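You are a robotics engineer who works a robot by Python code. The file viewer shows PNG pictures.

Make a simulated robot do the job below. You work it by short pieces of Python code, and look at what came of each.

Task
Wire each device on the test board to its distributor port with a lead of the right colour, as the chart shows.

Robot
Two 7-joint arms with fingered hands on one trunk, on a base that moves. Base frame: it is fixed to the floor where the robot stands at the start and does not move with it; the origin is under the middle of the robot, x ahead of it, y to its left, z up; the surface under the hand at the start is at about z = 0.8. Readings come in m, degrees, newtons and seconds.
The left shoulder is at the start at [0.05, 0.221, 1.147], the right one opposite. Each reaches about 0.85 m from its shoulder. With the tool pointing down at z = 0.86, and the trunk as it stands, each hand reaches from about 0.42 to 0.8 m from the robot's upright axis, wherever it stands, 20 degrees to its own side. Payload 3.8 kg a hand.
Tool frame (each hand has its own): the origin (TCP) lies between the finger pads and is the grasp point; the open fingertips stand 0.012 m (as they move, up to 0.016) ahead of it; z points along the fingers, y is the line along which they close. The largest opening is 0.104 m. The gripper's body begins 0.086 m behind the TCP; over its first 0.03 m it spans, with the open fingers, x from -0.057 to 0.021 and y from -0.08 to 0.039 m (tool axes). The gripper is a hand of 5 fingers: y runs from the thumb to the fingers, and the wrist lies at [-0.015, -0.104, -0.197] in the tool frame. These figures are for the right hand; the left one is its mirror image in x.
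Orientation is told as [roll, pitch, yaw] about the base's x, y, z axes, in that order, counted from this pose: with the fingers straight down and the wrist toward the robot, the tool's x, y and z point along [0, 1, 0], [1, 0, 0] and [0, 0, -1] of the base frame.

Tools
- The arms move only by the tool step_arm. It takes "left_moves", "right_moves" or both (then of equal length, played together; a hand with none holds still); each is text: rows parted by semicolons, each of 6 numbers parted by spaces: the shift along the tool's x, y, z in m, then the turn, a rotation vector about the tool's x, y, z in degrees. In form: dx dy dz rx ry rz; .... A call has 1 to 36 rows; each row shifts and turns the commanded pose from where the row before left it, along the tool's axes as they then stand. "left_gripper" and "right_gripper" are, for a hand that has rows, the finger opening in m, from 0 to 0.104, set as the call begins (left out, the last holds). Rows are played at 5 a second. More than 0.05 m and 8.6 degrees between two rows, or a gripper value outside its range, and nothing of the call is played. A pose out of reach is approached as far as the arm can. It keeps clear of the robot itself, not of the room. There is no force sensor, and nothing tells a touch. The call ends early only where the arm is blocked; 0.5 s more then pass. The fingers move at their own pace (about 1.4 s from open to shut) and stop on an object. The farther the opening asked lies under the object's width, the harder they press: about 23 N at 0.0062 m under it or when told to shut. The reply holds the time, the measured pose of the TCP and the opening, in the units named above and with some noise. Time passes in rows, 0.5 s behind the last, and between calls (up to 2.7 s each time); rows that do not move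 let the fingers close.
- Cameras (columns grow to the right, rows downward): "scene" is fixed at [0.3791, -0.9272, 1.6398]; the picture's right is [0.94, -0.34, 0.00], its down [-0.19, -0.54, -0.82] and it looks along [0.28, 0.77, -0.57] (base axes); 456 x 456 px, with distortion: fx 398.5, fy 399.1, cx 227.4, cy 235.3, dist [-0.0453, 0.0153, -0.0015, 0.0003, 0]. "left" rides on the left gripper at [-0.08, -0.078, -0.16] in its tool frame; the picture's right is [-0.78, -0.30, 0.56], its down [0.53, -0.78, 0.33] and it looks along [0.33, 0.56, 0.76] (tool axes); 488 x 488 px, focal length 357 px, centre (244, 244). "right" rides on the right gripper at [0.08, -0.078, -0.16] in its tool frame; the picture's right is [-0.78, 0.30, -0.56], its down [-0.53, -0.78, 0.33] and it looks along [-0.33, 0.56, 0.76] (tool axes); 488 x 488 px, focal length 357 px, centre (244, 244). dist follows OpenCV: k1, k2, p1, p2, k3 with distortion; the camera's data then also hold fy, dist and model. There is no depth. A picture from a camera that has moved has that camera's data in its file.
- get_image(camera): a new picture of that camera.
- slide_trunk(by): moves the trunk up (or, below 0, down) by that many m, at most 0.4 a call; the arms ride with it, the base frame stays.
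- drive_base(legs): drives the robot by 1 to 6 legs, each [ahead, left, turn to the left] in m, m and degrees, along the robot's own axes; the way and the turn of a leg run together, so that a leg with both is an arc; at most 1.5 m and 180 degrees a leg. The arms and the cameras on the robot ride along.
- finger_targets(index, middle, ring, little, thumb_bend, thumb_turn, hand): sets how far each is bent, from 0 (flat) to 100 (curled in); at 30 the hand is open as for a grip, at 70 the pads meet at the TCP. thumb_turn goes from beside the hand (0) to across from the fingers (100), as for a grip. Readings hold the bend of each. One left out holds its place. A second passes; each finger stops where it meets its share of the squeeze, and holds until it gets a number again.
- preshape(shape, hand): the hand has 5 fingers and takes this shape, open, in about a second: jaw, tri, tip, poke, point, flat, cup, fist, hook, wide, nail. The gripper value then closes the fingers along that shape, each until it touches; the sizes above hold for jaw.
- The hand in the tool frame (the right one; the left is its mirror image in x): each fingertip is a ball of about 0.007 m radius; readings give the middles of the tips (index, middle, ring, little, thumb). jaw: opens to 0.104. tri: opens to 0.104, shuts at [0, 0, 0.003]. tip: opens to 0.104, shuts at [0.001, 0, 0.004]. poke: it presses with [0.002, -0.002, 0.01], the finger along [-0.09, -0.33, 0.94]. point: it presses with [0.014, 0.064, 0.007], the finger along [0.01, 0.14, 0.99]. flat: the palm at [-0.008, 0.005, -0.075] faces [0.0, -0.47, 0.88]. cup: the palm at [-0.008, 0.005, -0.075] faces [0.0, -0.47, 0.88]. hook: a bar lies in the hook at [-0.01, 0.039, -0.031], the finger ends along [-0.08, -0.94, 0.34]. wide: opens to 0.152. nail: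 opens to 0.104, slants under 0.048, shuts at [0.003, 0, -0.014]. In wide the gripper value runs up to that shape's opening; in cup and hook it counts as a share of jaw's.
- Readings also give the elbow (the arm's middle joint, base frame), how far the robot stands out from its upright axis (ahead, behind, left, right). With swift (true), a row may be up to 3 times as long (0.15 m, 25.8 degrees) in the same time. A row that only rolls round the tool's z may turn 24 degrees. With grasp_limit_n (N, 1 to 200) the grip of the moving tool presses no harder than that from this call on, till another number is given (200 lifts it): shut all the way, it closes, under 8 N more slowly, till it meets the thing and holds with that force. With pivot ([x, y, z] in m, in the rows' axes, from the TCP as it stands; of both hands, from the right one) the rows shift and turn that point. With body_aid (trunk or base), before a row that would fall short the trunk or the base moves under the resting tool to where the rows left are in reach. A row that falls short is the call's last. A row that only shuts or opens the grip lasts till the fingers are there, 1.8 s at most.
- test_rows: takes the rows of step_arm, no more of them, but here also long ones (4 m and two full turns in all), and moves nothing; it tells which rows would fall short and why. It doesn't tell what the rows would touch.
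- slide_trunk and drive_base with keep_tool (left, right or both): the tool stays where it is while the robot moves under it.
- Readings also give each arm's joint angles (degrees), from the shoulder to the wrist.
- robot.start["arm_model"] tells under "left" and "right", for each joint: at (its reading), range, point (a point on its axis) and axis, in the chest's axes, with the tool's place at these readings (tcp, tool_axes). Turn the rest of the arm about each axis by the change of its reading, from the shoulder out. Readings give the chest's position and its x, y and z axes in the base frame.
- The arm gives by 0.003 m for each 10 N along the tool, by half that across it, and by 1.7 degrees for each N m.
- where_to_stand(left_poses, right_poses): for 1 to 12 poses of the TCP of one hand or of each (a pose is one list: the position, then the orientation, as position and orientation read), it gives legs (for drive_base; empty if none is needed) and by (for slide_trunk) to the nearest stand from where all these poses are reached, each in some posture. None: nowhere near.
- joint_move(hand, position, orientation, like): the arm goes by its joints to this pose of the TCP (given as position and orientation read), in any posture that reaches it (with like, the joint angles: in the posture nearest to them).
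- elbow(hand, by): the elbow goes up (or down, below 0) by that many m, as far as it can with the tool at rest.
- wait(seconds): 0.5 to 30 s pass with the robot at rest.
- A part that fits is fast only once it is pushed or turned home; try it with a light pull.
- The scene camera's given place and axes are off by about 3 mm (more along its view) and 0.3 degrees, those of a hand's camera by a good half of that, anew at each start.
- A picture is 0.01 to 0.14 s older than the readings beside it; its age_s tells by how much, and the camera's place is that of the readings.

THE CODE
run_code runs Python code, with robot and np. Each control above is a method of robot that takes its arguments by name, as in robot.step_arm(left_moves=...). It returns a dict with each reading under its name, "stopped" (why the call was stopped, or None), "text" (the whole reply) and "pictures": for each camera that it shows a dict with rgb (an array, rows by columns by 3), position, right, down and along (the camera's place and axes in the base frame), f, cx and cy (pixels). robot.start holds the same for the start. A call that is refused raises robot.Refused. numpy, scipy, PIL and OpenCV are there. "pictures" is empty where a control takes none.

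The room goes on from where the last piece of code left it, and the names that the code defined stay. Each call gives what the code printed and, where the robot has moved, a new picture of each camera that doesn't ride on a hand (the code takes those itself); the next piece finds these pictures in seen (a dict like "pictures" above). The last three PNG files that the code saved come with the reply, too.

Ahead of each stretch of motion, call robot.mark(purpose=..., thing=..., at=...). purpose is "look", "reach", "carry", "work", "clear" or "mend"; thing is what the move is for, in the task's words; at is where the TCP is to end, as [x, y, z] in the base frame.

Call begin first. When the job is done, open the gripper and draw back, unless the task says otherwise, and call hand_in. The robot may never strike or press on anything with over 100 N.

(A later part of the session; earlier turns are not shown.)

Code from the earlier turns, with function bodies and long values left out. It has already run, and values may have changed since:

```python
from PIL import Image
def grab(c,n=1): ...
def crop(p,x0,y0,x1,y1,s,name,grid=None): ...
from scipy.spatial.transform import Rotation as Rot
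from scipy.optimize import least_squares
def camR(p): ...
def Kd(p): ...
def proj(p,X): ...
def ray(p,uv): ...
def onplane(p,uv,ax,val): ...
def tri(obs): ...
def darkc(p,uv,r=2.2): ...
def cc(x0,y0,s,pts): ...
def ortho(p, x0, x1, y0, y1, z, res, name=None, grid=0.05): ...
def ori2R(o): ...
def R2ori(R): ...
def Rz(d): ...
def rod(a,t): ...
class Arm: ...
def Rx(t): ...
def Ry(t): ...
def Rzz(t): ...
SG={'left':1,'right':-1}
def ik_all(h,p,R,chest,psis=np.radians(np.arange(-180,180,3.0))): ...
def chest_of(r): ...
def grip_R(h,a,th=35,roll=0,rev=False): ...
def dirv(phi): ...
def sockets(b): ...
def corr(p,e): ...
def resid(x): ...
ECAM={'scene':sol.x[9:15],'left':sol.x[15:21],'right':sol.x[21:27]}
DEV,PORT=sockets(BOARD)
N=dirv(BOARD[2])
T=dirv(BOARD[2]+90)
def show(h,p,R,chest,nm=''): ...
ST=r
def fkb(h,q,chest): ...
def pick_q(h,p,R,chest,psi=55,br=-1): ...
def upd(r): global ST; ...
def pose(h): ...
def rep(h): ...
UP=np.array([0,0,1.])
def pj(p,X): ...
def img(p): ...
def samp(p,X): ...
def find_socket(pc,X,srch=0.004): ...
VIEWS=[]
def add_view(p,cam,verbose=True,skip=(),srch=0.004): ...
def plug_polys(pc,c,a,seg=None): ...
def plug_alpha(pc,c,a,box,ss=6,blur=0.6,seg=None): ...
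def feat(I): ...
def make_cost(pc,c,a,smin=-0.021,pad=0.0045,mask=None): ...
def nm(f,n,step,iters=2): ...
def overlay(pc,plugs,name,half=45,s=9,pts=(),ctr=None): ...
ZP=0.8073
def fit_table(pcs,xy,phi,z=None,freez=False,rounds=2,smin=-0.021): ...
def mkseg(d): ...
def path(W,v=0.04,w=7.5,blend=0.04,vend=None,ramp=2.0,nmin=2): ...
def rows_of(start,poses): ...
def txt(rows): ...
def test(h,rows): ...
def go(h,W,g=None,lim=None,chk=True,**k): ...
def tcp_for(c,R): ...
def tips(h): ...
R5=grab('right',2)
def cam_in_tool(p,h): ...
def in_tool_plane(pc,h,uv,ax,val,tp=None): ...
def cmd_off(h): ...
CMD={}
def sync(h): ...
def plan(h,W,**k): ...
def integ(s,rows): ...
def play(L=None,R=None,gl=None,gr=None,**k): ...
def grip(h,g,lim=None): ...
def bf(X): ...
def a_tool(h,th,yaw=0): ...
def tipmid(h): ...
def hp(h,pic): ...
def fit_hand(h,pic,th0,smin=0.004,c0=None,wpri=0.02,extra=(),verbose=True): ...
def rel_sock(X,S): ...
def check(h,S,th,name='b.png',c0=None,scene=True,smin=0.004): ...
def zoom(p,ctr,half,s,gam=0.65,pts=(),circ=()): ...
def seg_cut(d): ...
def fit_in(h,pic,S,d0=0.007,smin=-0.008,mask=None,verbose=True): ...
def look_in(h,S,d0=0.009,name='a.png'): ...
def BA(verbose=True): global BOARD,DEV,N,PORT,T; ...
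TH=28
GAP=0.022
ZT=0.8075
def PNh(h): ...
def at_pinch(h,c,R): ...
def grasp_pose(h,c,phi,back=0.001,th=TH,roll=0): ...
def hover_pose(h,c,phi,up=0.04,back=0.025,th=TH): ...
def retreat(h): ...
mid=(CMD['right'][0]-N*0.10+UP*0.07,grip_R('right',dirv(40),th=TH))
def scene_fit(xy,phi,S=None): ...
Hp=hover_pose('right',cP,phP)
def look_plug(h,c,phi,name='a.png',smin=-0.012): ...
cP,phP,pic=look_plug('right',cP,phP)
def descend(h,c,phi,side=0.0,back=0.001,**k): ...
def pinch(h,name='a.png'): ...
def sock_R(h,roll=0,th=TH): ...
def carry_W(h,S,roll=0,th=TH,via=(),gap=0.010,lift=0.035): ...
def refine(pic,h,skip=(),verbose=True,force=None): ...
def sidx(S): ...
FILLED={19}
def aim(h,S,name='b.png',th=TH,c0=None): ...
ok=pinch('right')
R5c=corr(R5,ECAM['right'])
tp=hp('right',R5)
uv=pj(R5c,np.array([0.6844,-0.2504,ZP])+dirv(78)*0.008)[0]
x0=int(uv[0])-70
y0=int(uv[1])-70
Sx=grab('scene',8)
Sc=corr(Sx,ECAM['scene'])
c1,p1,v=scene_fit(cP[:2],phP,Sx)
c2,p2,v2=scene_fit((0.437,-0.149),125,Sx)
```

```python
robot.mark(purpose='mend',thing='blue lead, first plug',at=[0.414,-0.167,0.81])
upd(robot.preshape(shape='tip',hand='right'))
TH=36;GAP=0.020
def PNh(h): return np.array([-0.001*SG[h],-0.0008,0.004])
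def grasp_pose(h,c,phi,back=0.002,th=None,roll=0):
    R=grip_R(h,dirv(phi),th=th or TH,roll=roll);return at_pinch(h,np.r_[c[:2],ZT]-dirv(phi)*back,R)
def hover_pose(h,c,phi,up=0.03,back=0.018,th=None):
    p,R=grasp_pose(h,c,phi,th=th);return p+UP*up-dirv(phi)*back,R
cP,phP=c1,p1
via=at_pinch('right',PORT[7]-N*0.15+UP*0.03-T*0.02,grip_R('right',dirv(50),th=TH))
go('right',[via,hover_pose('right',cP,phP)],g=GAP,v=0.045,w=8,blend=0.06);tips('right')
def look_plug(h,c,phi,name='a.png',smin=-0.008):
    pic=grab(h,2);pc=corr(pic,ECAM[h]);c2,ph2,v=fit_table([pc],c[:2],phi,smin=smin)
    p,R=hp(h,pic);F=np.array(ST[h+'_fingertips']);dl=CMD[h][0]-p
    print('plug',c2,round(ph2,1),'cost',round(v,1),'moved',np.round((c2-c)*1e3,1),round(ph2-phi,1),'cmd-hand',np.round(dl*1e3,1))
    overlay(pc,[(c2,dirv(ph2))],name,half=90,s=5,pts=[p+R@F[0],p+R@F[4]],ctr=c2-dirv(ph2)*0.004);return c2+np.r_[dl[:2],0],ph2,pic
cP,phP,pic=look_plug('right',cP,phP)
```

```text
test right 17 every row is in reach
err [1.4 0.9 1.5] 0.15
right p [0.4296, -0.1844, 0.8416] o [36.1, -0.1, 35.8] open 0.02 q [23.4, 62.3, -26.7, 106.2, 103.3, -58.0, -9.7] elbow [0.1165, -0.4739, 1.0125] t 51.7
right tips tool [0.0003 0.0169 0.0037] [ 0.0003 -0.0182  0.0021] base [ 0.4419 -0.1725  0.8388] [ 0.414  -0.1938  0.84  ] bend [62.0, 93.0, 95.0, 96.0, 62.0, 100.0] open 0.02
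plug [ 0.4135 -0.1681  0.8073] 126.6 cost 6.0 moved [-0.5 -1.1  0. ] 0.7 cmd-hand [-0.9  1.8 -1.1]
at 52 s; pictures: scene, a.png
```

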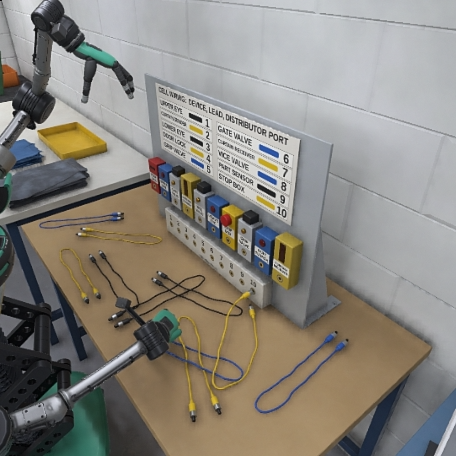

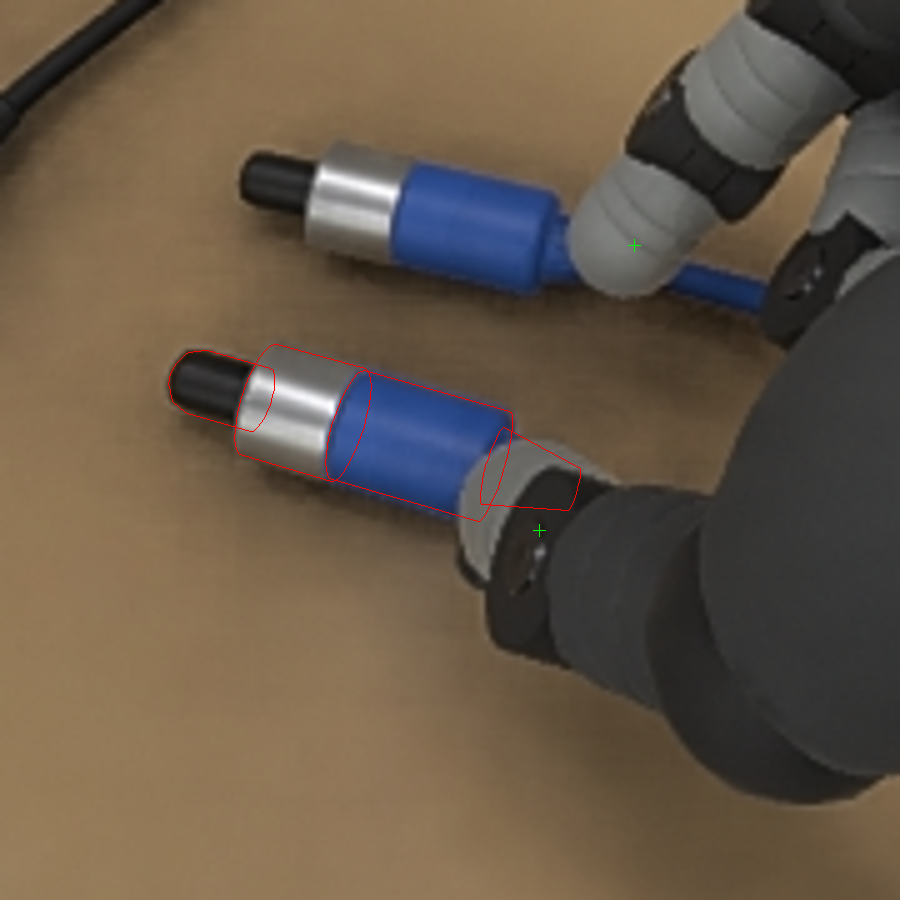

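```python
def descend(h,c,phi,side=0.0,back=0.002,**k):
    p,R=grasp_pose(h,c,phi,back=back,**k);p=p+R[:,1]*side
    go(h,[(p+UP*0.016,R),(p,R)],v=0.014,blend=0.010,ramp=1.5,chk=False);F=tips(h)
    pic=grab(h,1);ph,Rh=hp(h,pic);z=0.5*((ph+Rh@PNh(h))[2]+(pose(h)[0]+Rh@PNh(h))[2]);print('pinch height',round(z,4))
    zoom(corr(pic,ECAM[h]),ph+Rh@PNh(h),80,5,gam=0.8).save('a.png');return z<0.8098
def pinch(h,name='b.png'):
    grip(h,0.0,5);F=tips(h);pic=grab(h,1);p,R=hp(h,pic)
    zoom(corr(pic,ECAM[h]),p+R@PNh(h),80,5,gam=0.8).save(name);return np.linalg.norm(F[0]-F[4])>0.0235
ok=descend('right',cP,phP,side=-0.0025,back=0.003)
if ok: ok=pinch('right')
print(ok)
```

```text
err [ 0.7 -0.3  2.8] 0.21
right p [0.4156, -0.1725, 0.8129] o [35.9, -0.1, 36.4] open 0.0204 q [20.4, 61.0, -28.3, 106.7, 101.0, -54.9, -11.0] elbow [0.1126, -0.471, 1.0001] t 53.1
right tips tool [0.0003 0.0169 0.0037] [ 0.0015 -0.0189  0.0026] base [ 0.4278 -0.1605  0.8101] [ 0.3988 -0.1815  0.8116] bend [62.0, 93.0, 95.0, 96.0, 62.0, 100.0] open 0.0204
pinch height 0.8095
right tips tool [0.0016 0.0112 0.0053] [ 0.0004 -0.0144  0.0043] base [ 0.422  -0.1622  0.8099] [ 0.4023 -0.1787  0.8099] bend [64.0, 93.0, 95.0, 96.0, 66.0, 100.0] open 0.0065
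True
at 54 s; pictures: scene, a.png, b.png
```

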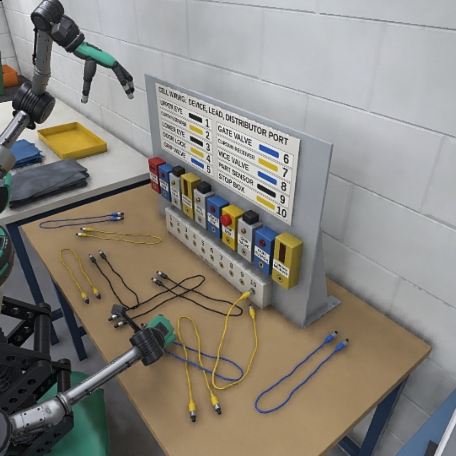

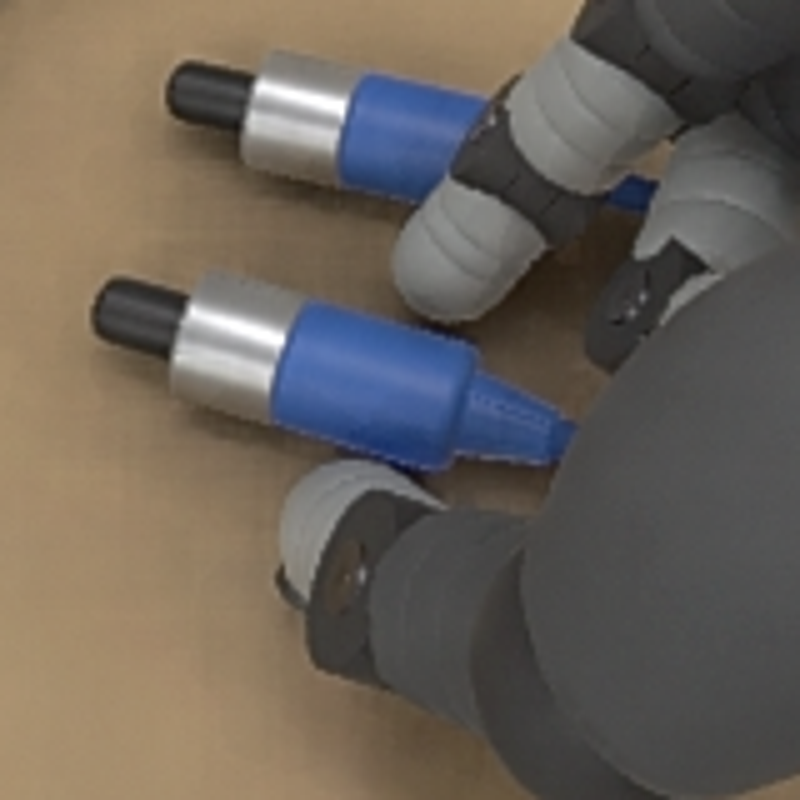

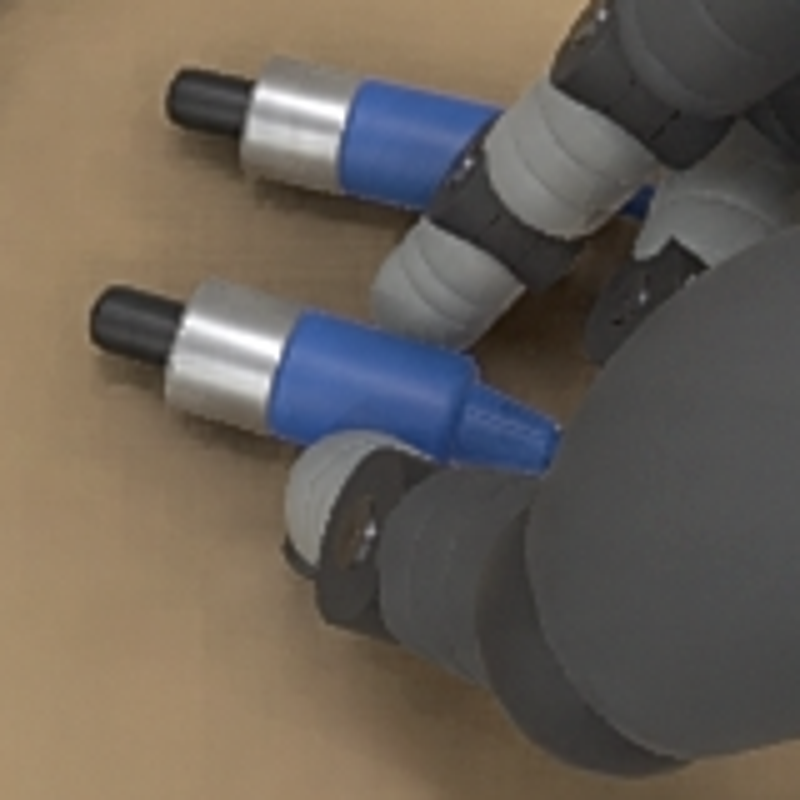

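```python
def held(h):
    F=np.array(ST[h+'_fingertips']);return np.linalg.norm(F[0]-F[4])>0.0225 and ST[h+'_opening']>0.003
robot.mark(purpose='carry',thing='blue lead to port 8',at=(PORT[7]-N*0.03).tolist())
p,R=CMD['right']
go('right',[(p+UP*0.03,R)],v=0.01,ramp=1);tips('right')
pic=grab('right',2);c,a,x=fit_hand('right',pic,TH,c0=[3,0,0,0,0]);p,R=hp('right',pic)
overlay(corr(pic,ECAM['right']),[(p+R@c,R@a)],'a.png',half=70,s=6);print(held('right'))
```

```text
test right 5 every row is in reach
err [-0.1  1.3  0.2] 0.21
right p [0.4148, -0.1709, 0.8403] o [35.9, 0.1, 36.4] open 0.0067 q [21.2, 63.4, -26.5, 110.1, 102.0, -56.1, -7.5] elbow [0.1074, -0.4752, 1.0115] t 55.2
right tips tool [0.0005 0.0106 0.0032] [ 0.0003 -0.0132  0.0042] base [ 0.422  -0.1628  0.838 ] [ 0.4026 -0.1766  0.8371] bend [66.0, 97.0, 99.0, 100.0, 67.0, 100.0] open 0.0067
in hand: along,lat,up,pitch,yaw [ 2.75  0.22 -0.35  2.92 -1.52] cost 5.03 nose tool [ 0.0289 -0.0015  0.027 ]
True
at 55 s; pictures: scene, a.png
```

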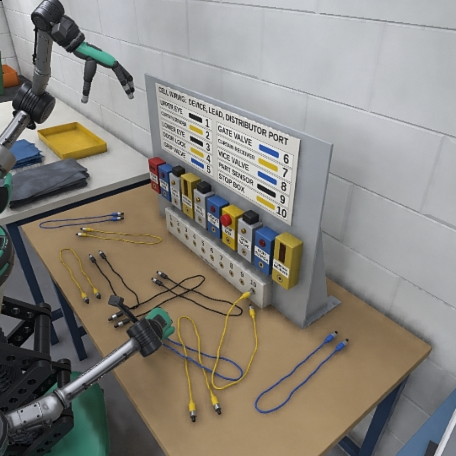

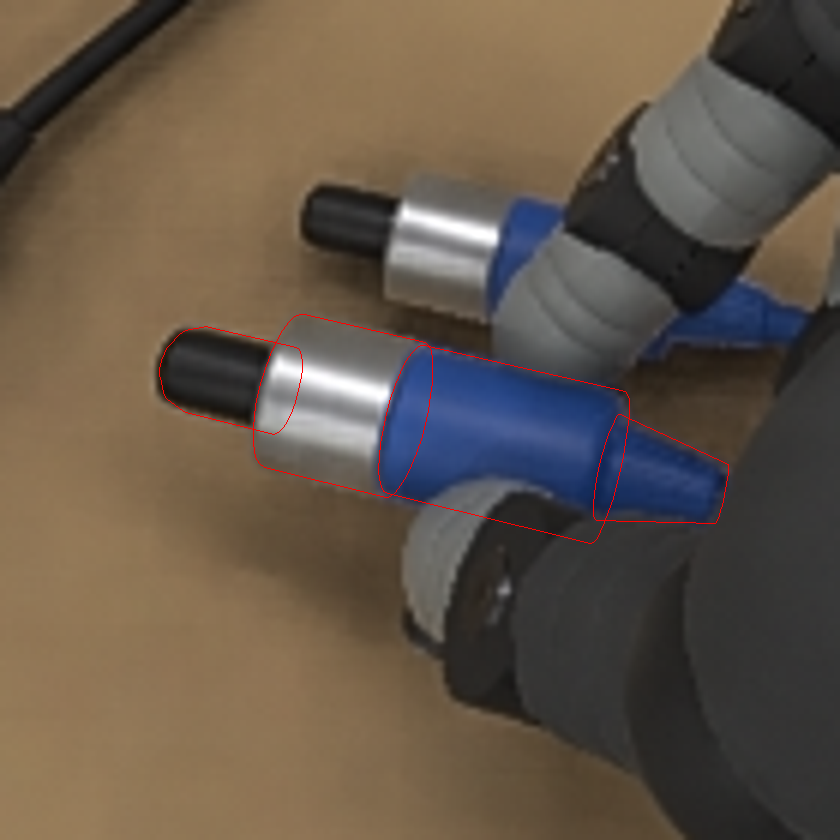

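```python
def sock_R(h,roll=0,th=None): return grip_R(h,N,th=th or TH,roll=roll)
def carry_W(h,S,roll=0,th=None,via=(),gap=0.010,lift=0.035,back=0.003):
    p,R=CMD[h];Ri=sock_R(h,roll,th);pre=S-N*(0.034+back+gap)
    return ([(p+UP*lift,R)] if lift else [])+list(via)+[at_pinch(h,pre-N*0.03+UP*0.004,Ri),at_pinch(h,pre,Ri)]
def tipmid(h):
    F=np.array(ST[h+'_fingertips']);return 0.5*((F[0]+F[4])/2+np.array([0,0.0005,0]))+0.5*PNh(h)
via=[at_pinch('right',PORT[7]-N*0.17+UP*0.02-T*0.02,grip_R('right',dirv(55),th=TH))]
go('right',carry_W('right',PORT[7],via=via,lift=0),v=0.03,w=6.5,blend=0.04);tips('right');print(held('right'))
cw,aw,pic=aim('right',PORT[7],th=TH,c0=[3,0,0,0,0])
```

```text
test right 22 every row is in reach
err [-0.6  0.9  1.2] 0.22
right p [0.6626, -0.0613, 0.8537] o [35.9, 0.2, -71.6] open 0.0053 q [49.7, 1.6, -42.6, 75.0, -18.6, -89.6, 119.5] elbow [0.2617, -0.2095, 0.9443] t 60.1
right tips tool [0.0008 0.0107 0.0047] [ 0.001  -0.013   0.0032] base [ 0.6692 -0.0704  0.8503] [ 0.661  -0.0481  0.8517] bend [65.0, 97.0, 99.0, 100.0, 67.0, 100.0] open 0.0053
True
sockets [6, 7, 16, 17, 18] cam fix [ 0.3  0.8 -0.3  1.5 -0.1 -0.6] res [[-0.0, -0.1], [0.1, 0.1], [-0.2, 0.1], [0.1, -0.0], [0.0, 0.0]]
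in hand: along,lat,up,pitch,yaw [ 2.77  0.2  -1.22 -1.68 -2.54] cost 7.64 nose tool [ 0.0305 -0.002   0.0257]
target seen True nose rel (n,left,up) [-8.8  2.4  0.3] axis left,up [2.7 1.5] hand-cmd [1.6 1.  0.7]
at 60 s; pictures: scene, b.png
```

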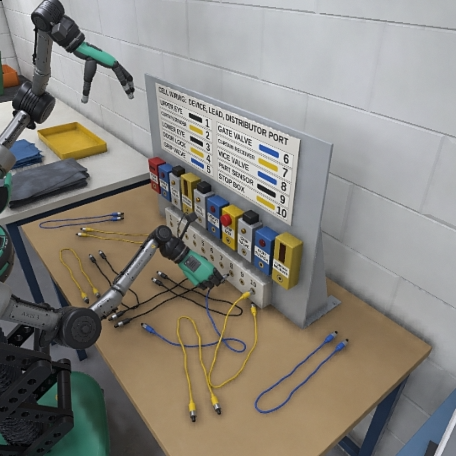

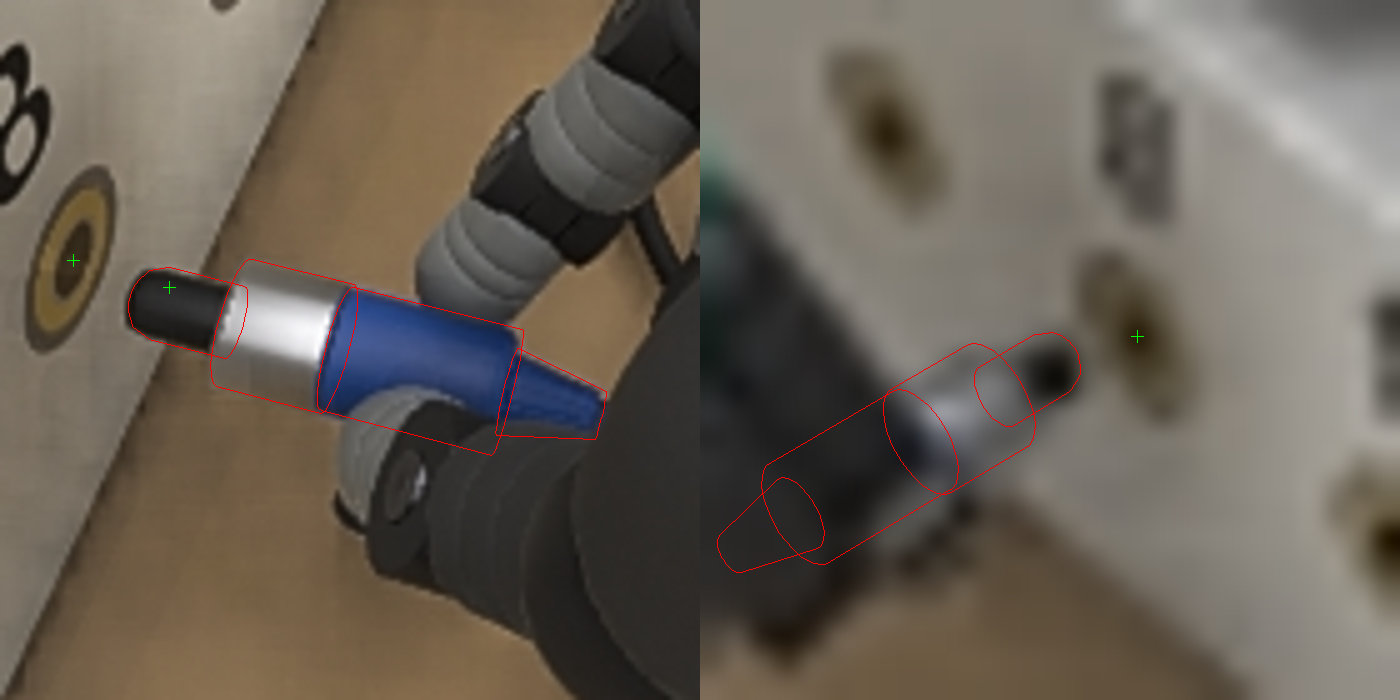

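```python
def scene_nose(cw,aw,camp,Sx=None):
    """shift (m) of the nose along the hand camera's ray that puts the scene's dark blob on the model's axis"""
    Sx=Sx or grab('scene',10);Sc=corr(Sx,ECAM['scene']);X=cw+aw*0.030;u0=pj(Sc,X)[0]
    u=darkc(Sx,u0,1.7);d=pj(Sc,X+aw*0.005)[0]-u0;d/=np.linalg.norm(d);nn=np.array([-d[1],d[0]])
    v=X-camp;v/=np.linalg.norm(v);J=(pj(Sc,X+v*0.001)[0]-u0)@nn;t=(u-u0)@nn/J
    print('scene: blob off px',np.round(u-u0,2),'-> along ray mm',round(t,2),'J',round(J,2));return v*t*1e-3
def insert(h,S,cw,aw,over=0.0055,F=12):
    robot.mark(purpose='work',thing='plug into '+('port %d'%(sidx(S)-9) if sidx(S)>9 else DEVN[sidx(S)].lower()),at=(S-N*0.03).tolist())
    p,R=CMD[h];nose=cw+aw*0.034
    ax=np.cross(aw,N);dR=Rot.from_rotvec(ax*0.8).as_matrix()
    def at(d): return (S+N*d+dR@(p-nose),dR@R)
    gap=-(nose-S)@N
    rows=plan(h,[at(-min(gap*0.5,0.004)),at(0.002)],v=0.005,blend=0.003,ramp=1)
    k='L' if h=='left' else 'R';g='gl' if h=='left' else 'gr'
    play(**{k:rows})
    rows=[np.zeros(6)]+plan(h,[at(0.007+over)],v=0.004,ramp=1)
    play(**{k:rows,g:0.0},grasp_limit_n=F);tips(h)
def look_in(h,S,d0=0.007,name='a.png',ret=False):
    pic=grab(h,3);pc,o=refine(pic,h,skip=FILLED|{sidx(S)},verbose=False);pc0=corr(pic,ECAM[h]);p,R=hp(h,pic)
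    M=camR(pc).T@camR(pc0);p=pc['position']+M@(p-pc0['position'])
    print('hand-cmd',rel_sock(p,CMD[h][0]),'reading-cmd',rel_sock(pose(h)[0],CMD[h][0]),'tipmid',rel_sock(p+R@tipmid(h),S))
    im=zoom(pc,S-N*0.02,50,7,pts=[S,S-N*0.0048+UP*0.0072*0],circ=[(S,0.011),(S-N*0.0048,0.0072)])
    if name: im.save(name)
    return im
DEVN=['DOOR LOCK','UPPER EYE','GATE VALVE','CURTAIN SENDER','VICE VALVE','LOWER EYE','STOP BOX','GRIP VALVE','PART SENSOR','CURTAIN RECEIVER']
dv=scene_nose(cw,aw,pic['position'])
cw2=cw+dv*0.8;print(rel_sock(cw2+aw*0.034,PORT[7]))
insert('right',PORT[7],cw2,aw)
look_in('right',PORT[7]);
```

```text
scene: blob off px [0.28 0.31] -> along ray mm 1.45 J 0.28
[-8.4  2.  -0.7]
right tips tool [0.0029 0.0045 0.0032] [ 0.0013 -0.0073  0.0018] base [ 0.6877 -0.0579  0.8541] [ 0.6824 -0.0472  0.8544] bend [71.0, 100.0, 100.0, 100.0, 68.0, 100.0] open 0.0047
hand-cmd [ 0.6  1.6 -0.2] reading-cmd [-0.3  1.4  1. ] tipmid [-25.6   1.1   2.2]
at 63 s; pictures: scene, a.png
```

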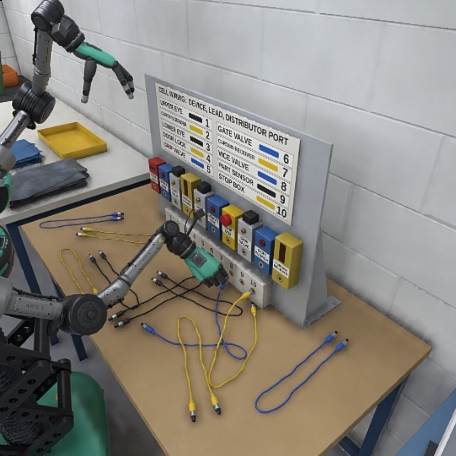

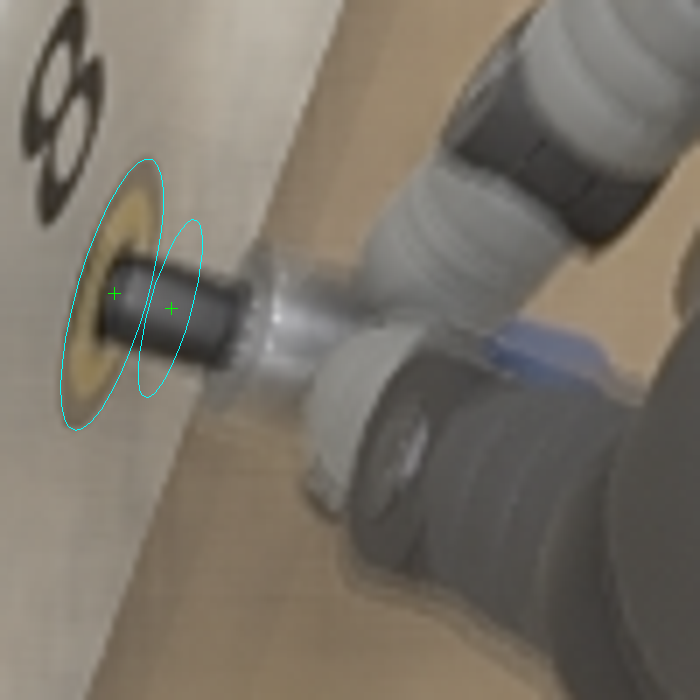

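```python
pic=grab('right',1);Sx=grab('scene',4)
zoom(corr(pic,ECAM['right']),PORT[7]-N*0.02,100,4,gam=0.8,pts=[PORT[7]]).save('a.png')
zoom(corr(Sx,ECAM['scene']),PORT[7]-N*0.04,45,10,gam=0.8,pts=[PORT[7]]).save('b.png')
```

```text
at 65 s; pictures: a.png, b.png
```

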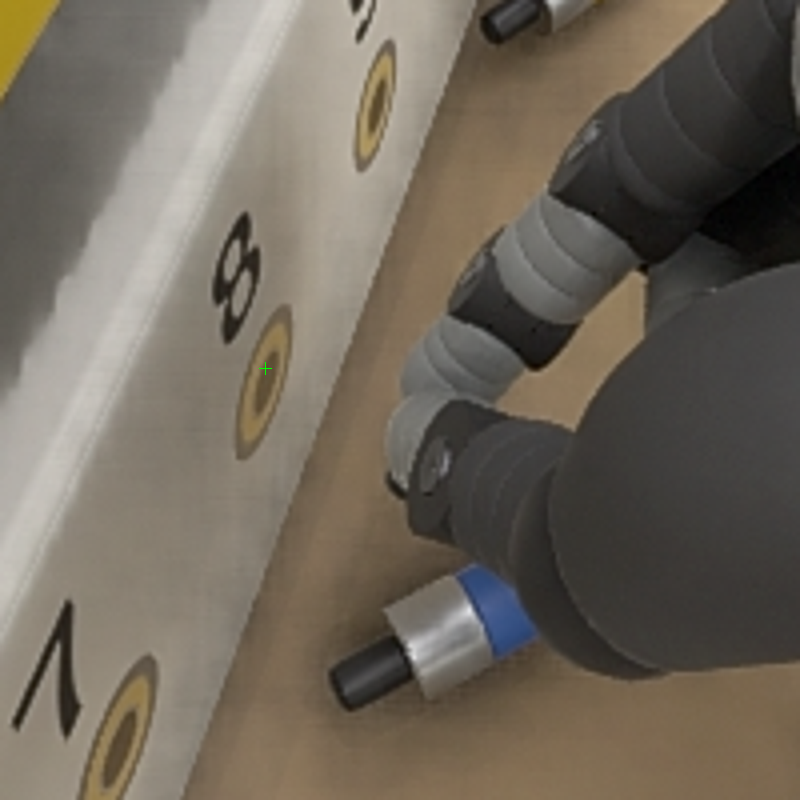

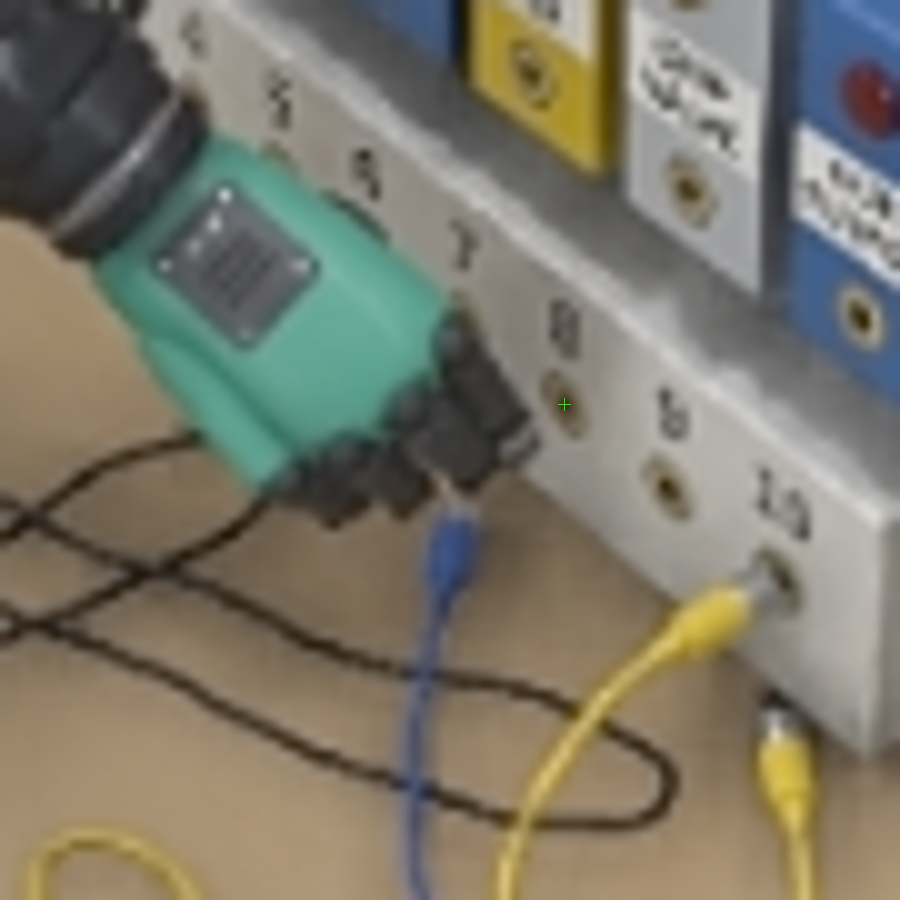

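```python
pc=corr(pic,ECAM['right']);uv=pj(pc,PORT[7]-N*0.02)[0];x0=int(uv[0])-100;y0=int(uv[1])-100
A=onplane(pc,cc(x0,y0,4,[(340,690)])[0],2,ZP)[0];B=onplane(pc,cc(x0,y0,4,[(478,615)])[0],2,ZP)[0]
ph=np.degrees(np.arctan2(*(A-B)[[1,0]]));c=B-dirv(ph)*0.0102;print(c,ph)
cP,phP,v=fit_table([pc,corr(Sx,ECAM['scene'])],c[:2],ph,smin=0.004);print(cP,phP,v,'rel port 8',rel_sock(cP,PORT[7]))
def bframe(X): return np.round([(X-PORT[0])@N,-(X-PORT.mean(0))@T],3)
Sx=grab('scene',8);ortho(corr(Sx,ECAM['scene']),0.3,0.95,-0.6,0.2,ZP,0.0007,'a.png');
```

```text
[ 0.6693 -0.0538  0.8073] 62.32694966929878
[ 0.67   -0.053   0.8073] 62.675490408278876 5.455614047135795 rel port 8 [-40.9   5.8 -42.5]
at 65 s; pictures: a.png
```

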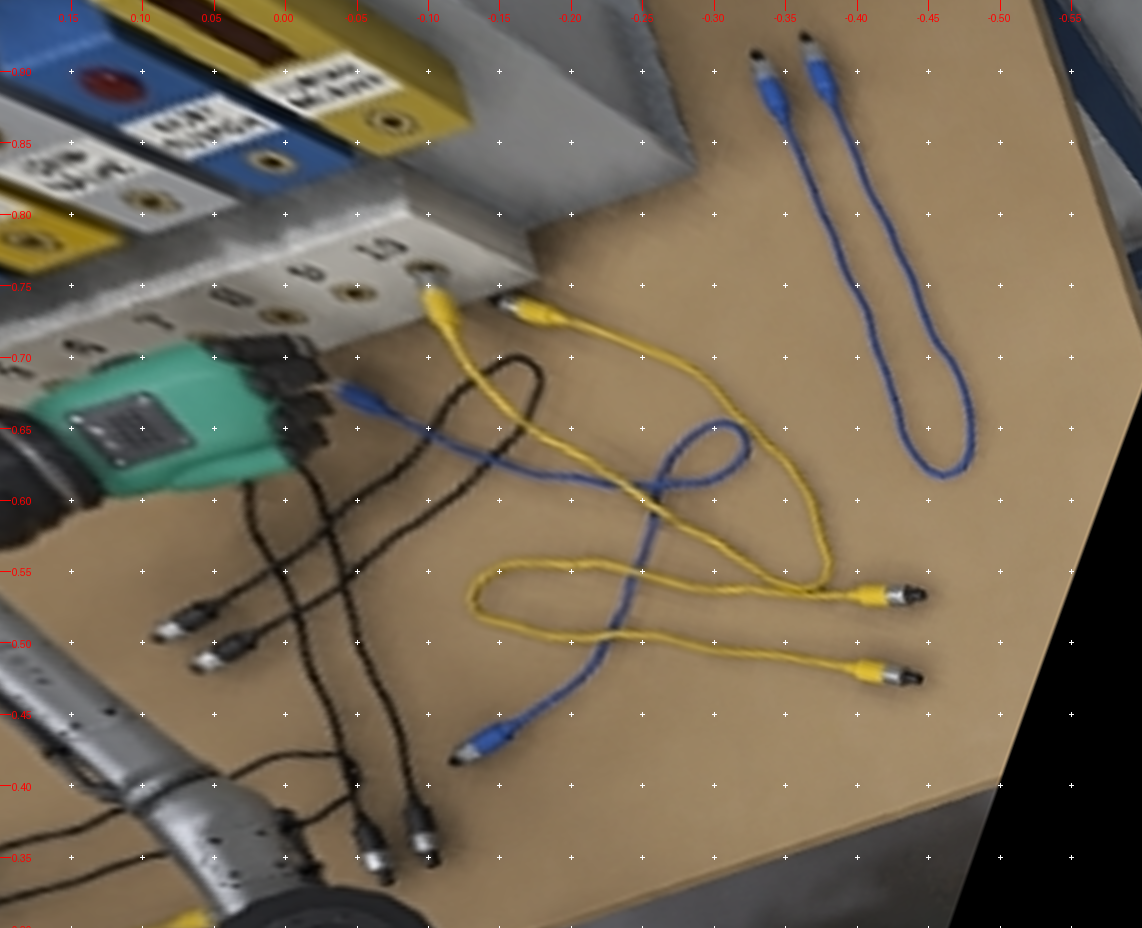

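```python
TH=28;GAP=0.022
def PNh(h): return np.array([-0.003*SG[h],-0.0008,-0.0145])
robot.mark(purpose='mend',thing='blue lead, first plug',at=grasp_pose('right',cP,phP)[0].tolist())
upd(robot.preshape(shape='nail',hand='right'))
Hp=hover_pose('right',cP,phP,up=0.03,back=0.018)
via=at_pinch('right',PORT[7]-N*0.065+UP*0.008,grip_R('right',dirv(30),th=TH))
go('right',[via,Hp],g=GAP,v=0.025,w=6,blend=0.02);tips('right')
cP,phP,pic=look_plug('right',cP,phP)
```

```text
test right 11 every row is in reach
err [-1.2  1.3 -0.4] 0.28
right p [0.6622, -0.0662, 0.8229] o [27.9, 0.2, -27.5] open 0.0216 q [49.6, 19.5, -44.6, 81.7, 15.0, -63.7, 78.9] elbow [0.2514, -0.2967, 0.9516] t 68.5
right tips tool [ 0.0028  0.0177 -0.0146] [ 0.0015 -0.0192 -0.0154] base [ 0.6759 -0.0783  0.8371] [ 0.6425 -0.0626  0.8373] bend [72.0, 93.0, 95.0, 97.0, 50.0, 100.0] open 0.0216
plug [ 0.6717 -0.0551  0.8073] 61.5 cost 3.7 moved [ 1.8 -2.1  0. ] -1.2 cmd-hand [-0.1 -0.2  0. ]
at 69 s; pictures: scene, a.png
```

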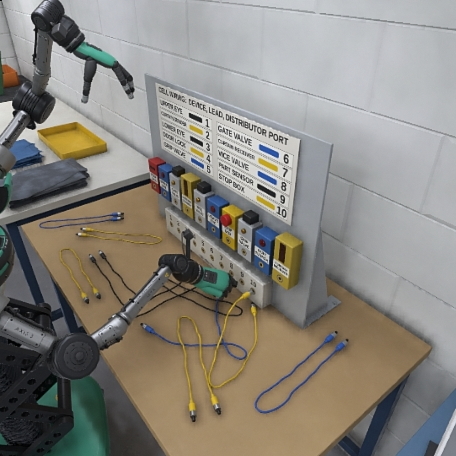

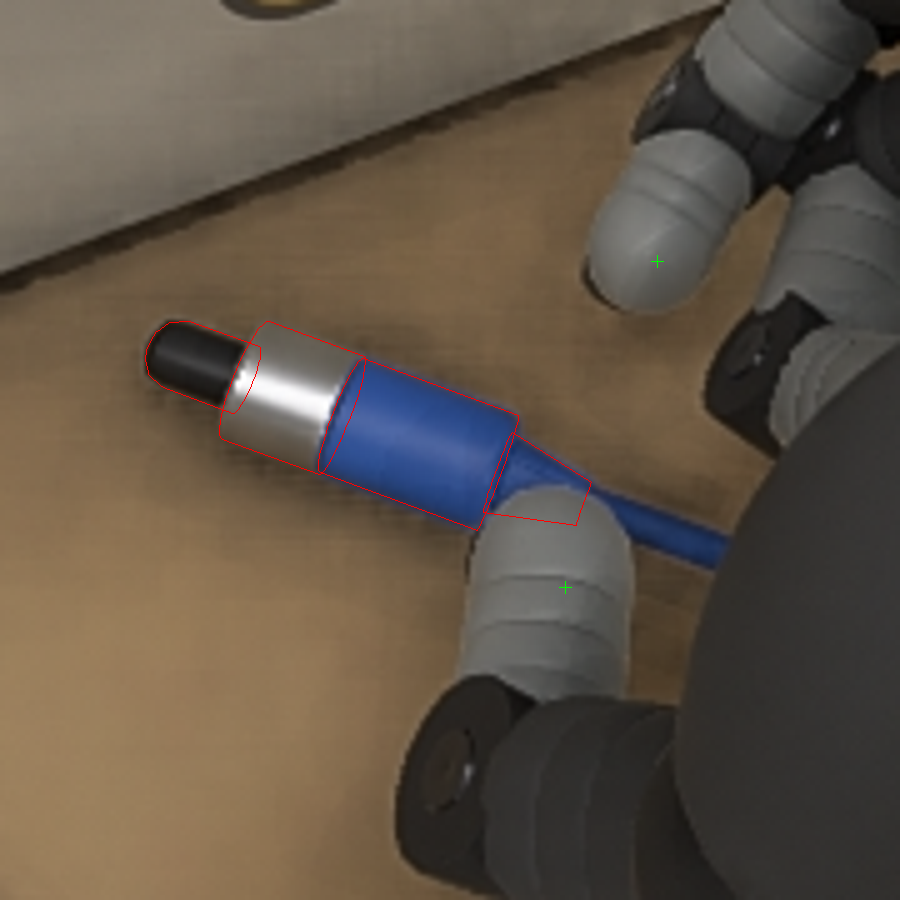

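```python
ZT=0.807
ok=descend('right',cP,phP,back=0.002)
if ok: ok=pinch('right')
print(ok)
if ok:
    robot.mark(purpose='carry',thing='blue lead to port 8',at=(PORT[7]-N*0.03).tolist())
    p,R=CMD['right'];Ri=sock_R('right')
    go('right',[(p+UP*0.025-N*0.004,R),at_pinch('right',PORT[7]-N*0.052-UP*0.003,grip_R('right',dirv(32),th=TH)),at_pinch('right',PORT[7]-N*0.046,Ri)],v=0.012,w=6,blend=0.012);tips('right');print(held('right'))
    cw,aw,pic=aim('right',PORT[7],th=TH,c0=[2,0,0,0,0],name='c.png');dv=scene_nose(cw,aw,pic['position'])
```

```text
err [ 0.4 -0.5  2. ] 0.4
right p [0.6738, -0.0543, 0.7948] o [28.1, 0.2, -28.2] open 0.0216 q [49.8, 15.6, -45.7, 74.5, 11.9, -59.5, 80.3] elbow [0.2559, -0.2748, 0.9485] t 72.8
right tips tool [ 0.0028  0.0177 -0.0146] [ 0.0015 -0.0192 -0.0154] base [ 0.6874 -0.0666  0.8089] [ 0.6541 -0.0505  0.8092] bend [72.0, 93.0, 95.0, 97.0, 50.0, 100.0] open 0.0216
pinch height 0.8085
right tips tool [ 0.0041  0.0121 -0.0126] [ 0.0034 -0.0146 -0.0141] base [ 0.6816 -0.0616  0.8059] [ 0.6575 -0.0501  0.807 ] bend [74.0, 93.0, 95.0, 97.0, 50.0, 100.0] open 0.0118
True
test right 12 every row is in reach
err [-0.1  2.1 -0.4] 0.14
right p [0.671, -0.0575, 0.8352] o [27.9, 0.1, -71.6] open 0.0091 q [55.5, -1.2, -44.2, 64.4, -13.3, -91.0, 116.8] elbow [0.2777, -0.1915, 0.965] t 77.1
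right tips tool [ 0.0026  0.0112 -0.0128] [ 0.0027 -0.0138 -0.0149] base [ 0.671  -0.0693  0.8477] [ 0.6623 -0.0459  0.8497] bend [74.0, 97.0, 99.0, 100.0, 50.0, 100.0] open 0.0091
True
sockets [6, 16, 17, 18] cam fix [ 0.1  0.4  0.3  0.3  0.6 -0.1] res [[0.1, 0.0], [-0.0, 0.0], [-0.0, 0.0], [-0.1, -0.0]]
in hand: along,lat,up,pitch,yaw [ 2.32  0.6   0.29  0.36 -1.17] cost 6.7 nose tool [ 0.0349 -0.0009  0.0028]
target seen True nose rel (n,left,up) [-9.1  1.6 -0.2] axis left,up [ 1.2 -0.4] hand-cmd [0.6 1.6 0.1]
scene: blob off px [0.13 0.03] -> along ray mm 0.3 J 0.3
at 77 s; pictures: scene, a.png, b.png, c.png
```

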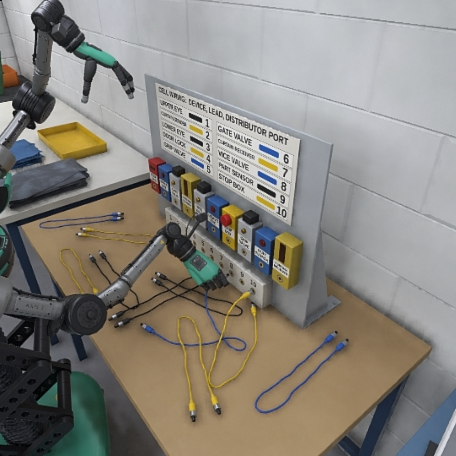

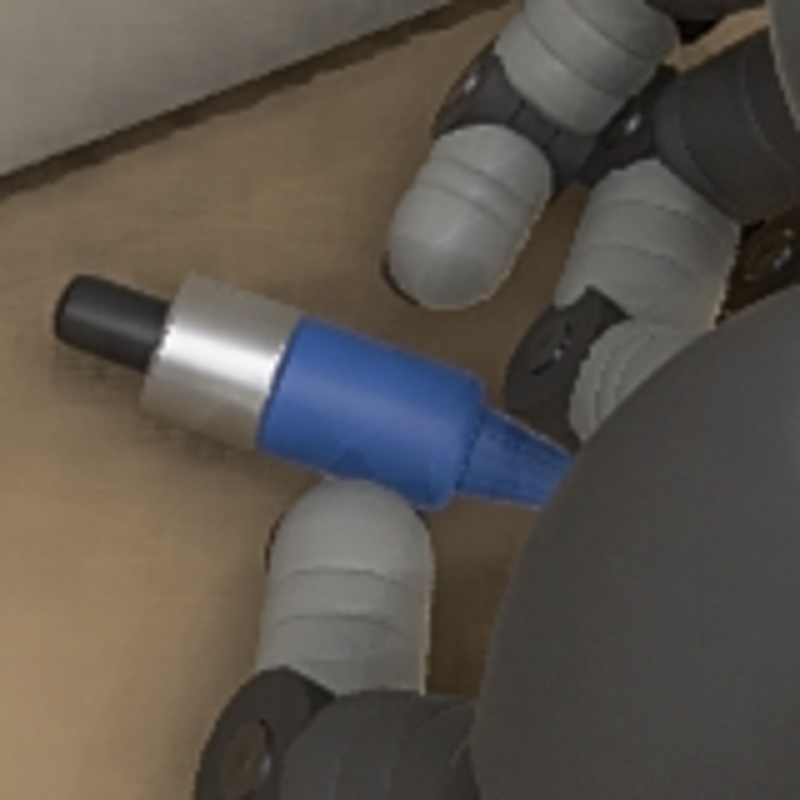

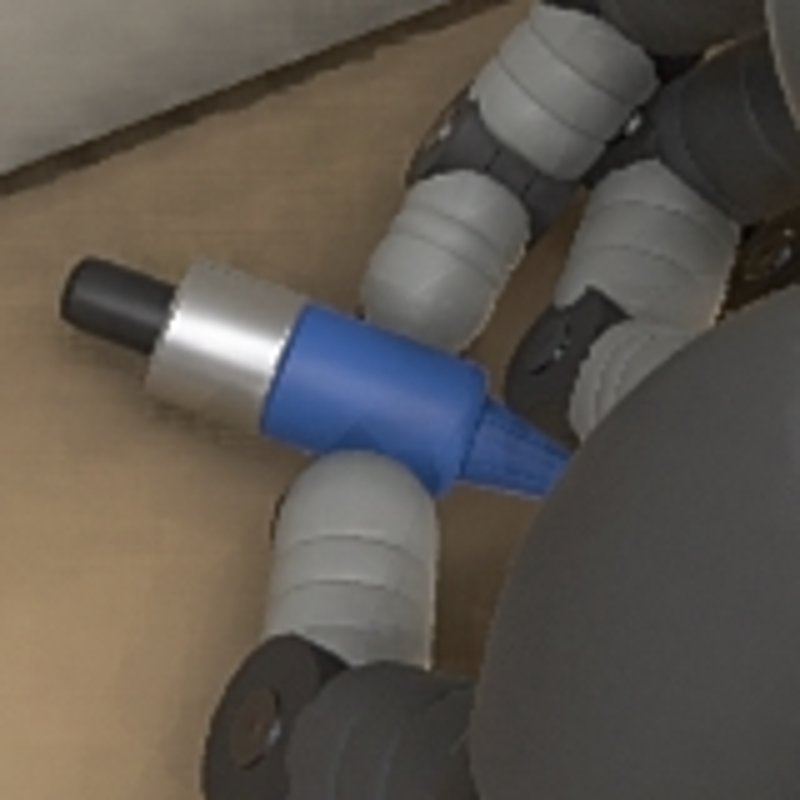

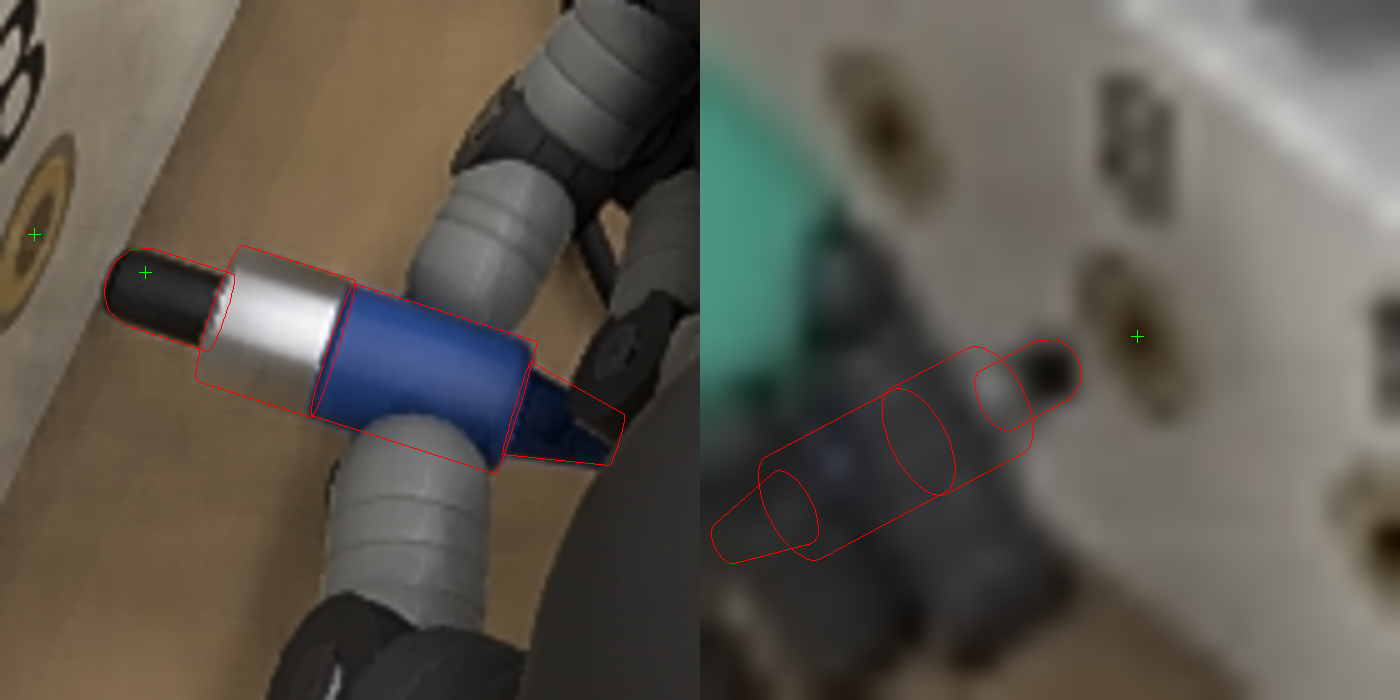

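```python
INS={}
def mv(h,W,g=None,lim=None,pre=0,**k):
    rows=[np.zeros(6)]*pre+plan(h,W,**k);kw={} if lim is None else {'grasp_limit_n':lim}
    return play(L=rows,gl=g,**kw) if h=='left' else play(R=rows,gr=g,**kw)
def enter(h,S,cw,aw,d=0.0015):
    robot.mark(purpose='work',thing='plug into '+('port %d'%(sidx(S)-9) if sidx(S)>9 else DEVN[sidx(S)].lower()),at=(S-N*0.03).tolist())
    p,R=CMD[h];nose=cw+aw*0.034;dR=Rot.from_rotvec(np.cross(aw,N)*0.8).as_matrix()
    INS[h]=lambda d:(S+N*d+dR@(p-nose),dR@R)
    gap=-(nose-S)@N
    mv(h,[INS[h](-min(gap*0.5,0.004)),INS[h](d)],v=0.005,blend=0.003,ramp=1)
def press(h,d,F=12,v=0.004):
    mv(h,[INS[h](d)],g=0.0,lim=F,pre=1,v=v,ramp=1);tips(h)
def strip(ims,name): Image.fromarray(np.hstack([np.array(i) for i in ims])).save(name)
def look_in(h,S,name=None):
    pic=grab(h,1);pc,o=refine(pic,h,skip=FILLED|{sidx(S)},verbose=False);pc0=corr(pic,ECAM[h]);p,R=hp(h,pic)
    M=camR(pc).T@camR(pc0);p=pc['position']+M@(p-pc0['position'])
    print('hand-cmd',rel_sock(p,CMD[h][0]),'reading-cmd',rel_sock(pose(h)[0],CMD[h][0]),'tipmid',rel_sock(p+R@tipmid(h),S),'open',ST[h+'_opening'])
    im=zoom(pc,S-N*0.02,48,6,pts=[S],circ=[(S,0.011),(S-N*0.0048,0.0072)])
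    if name: im.save(name)
    return im
enter('right',PORT[7],cw+dv*0.7,aw);i1=look_in('right',PORT[7])
press('right',0.008);i2=look_in('right',PORT[7])
strip([i1,i2],'a.png')
```

```text
hand-cmd [-0.2  1.   0.3] reading-cmd [-1.5  0.2  1.2] tipmid [-35.7   0.1   0.1] open 0.009
right tips tool [ 0.0038  0.0094 -0.014 ] [ 0.0023 -0.0132 -0.0145] base [ 0.6862 -0.0649  0.8502] [ 0.678  -0.0438  0.8498] bend [74.0, 100.0, 100.0, 100.0, 50.0, 100.0] open 0.0082
hand-cmd [-0.9  0.9  0.7] reading-cmd [-1.   0.5  0.2] tipmid [-29.8   0.3   0.8] open 0.0082
at 80 s; pictures: scene, a.png
```

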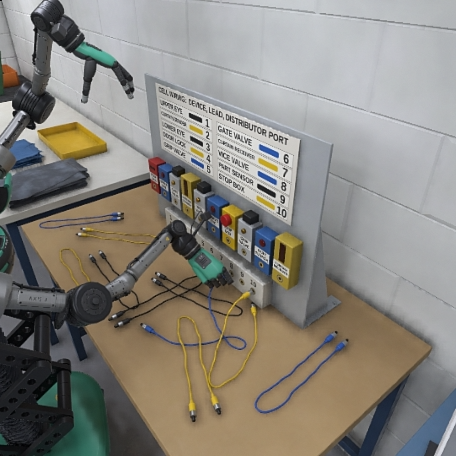

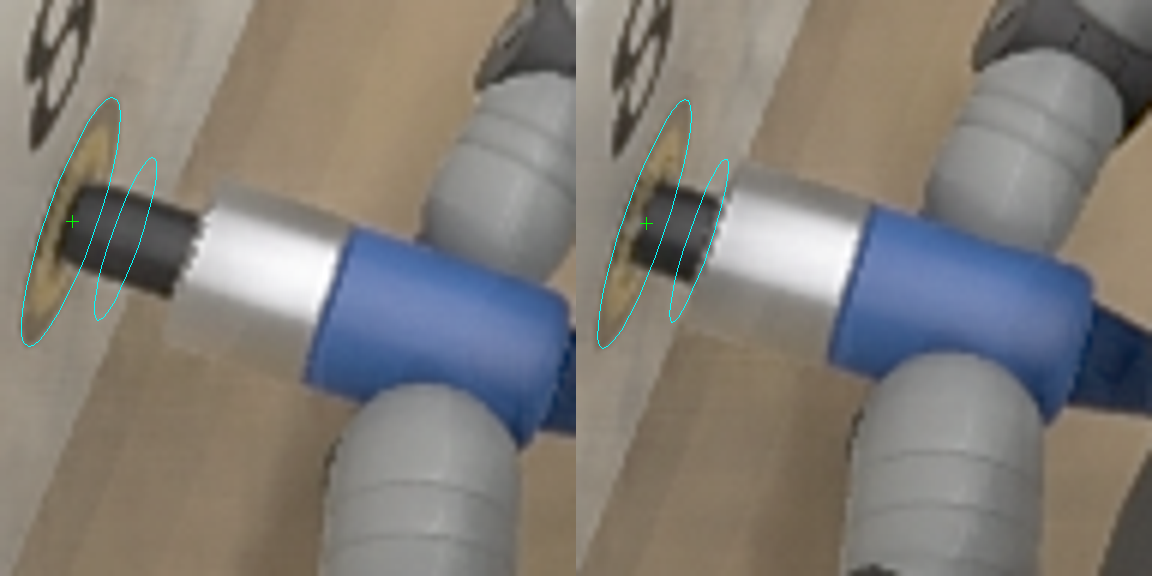

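```python
press('right',0.012,v=0.002);i1=look_in('right',PORT[7])
strip([i2,i1],'a.png')
```

```text
right tips tool [ 0.0043  0.0096 -0.0138] [ 0.0009 -0.0128 -0.0161] base [ 0.689  -0.0645  0.849 ] [ 0.6785 -0.0443  0.8494] bend [74.0, 100.0, 100.0, 100.0, 50.0, 100.0] open 0.008
hand-cmd [-3.1  0.1  0.6] reading-cmd [-2.7  0.1 -1. ] tipmid [-28.3  -0.7   0.9] open 0.008
at 81 s; pictures: scene, a.png
```

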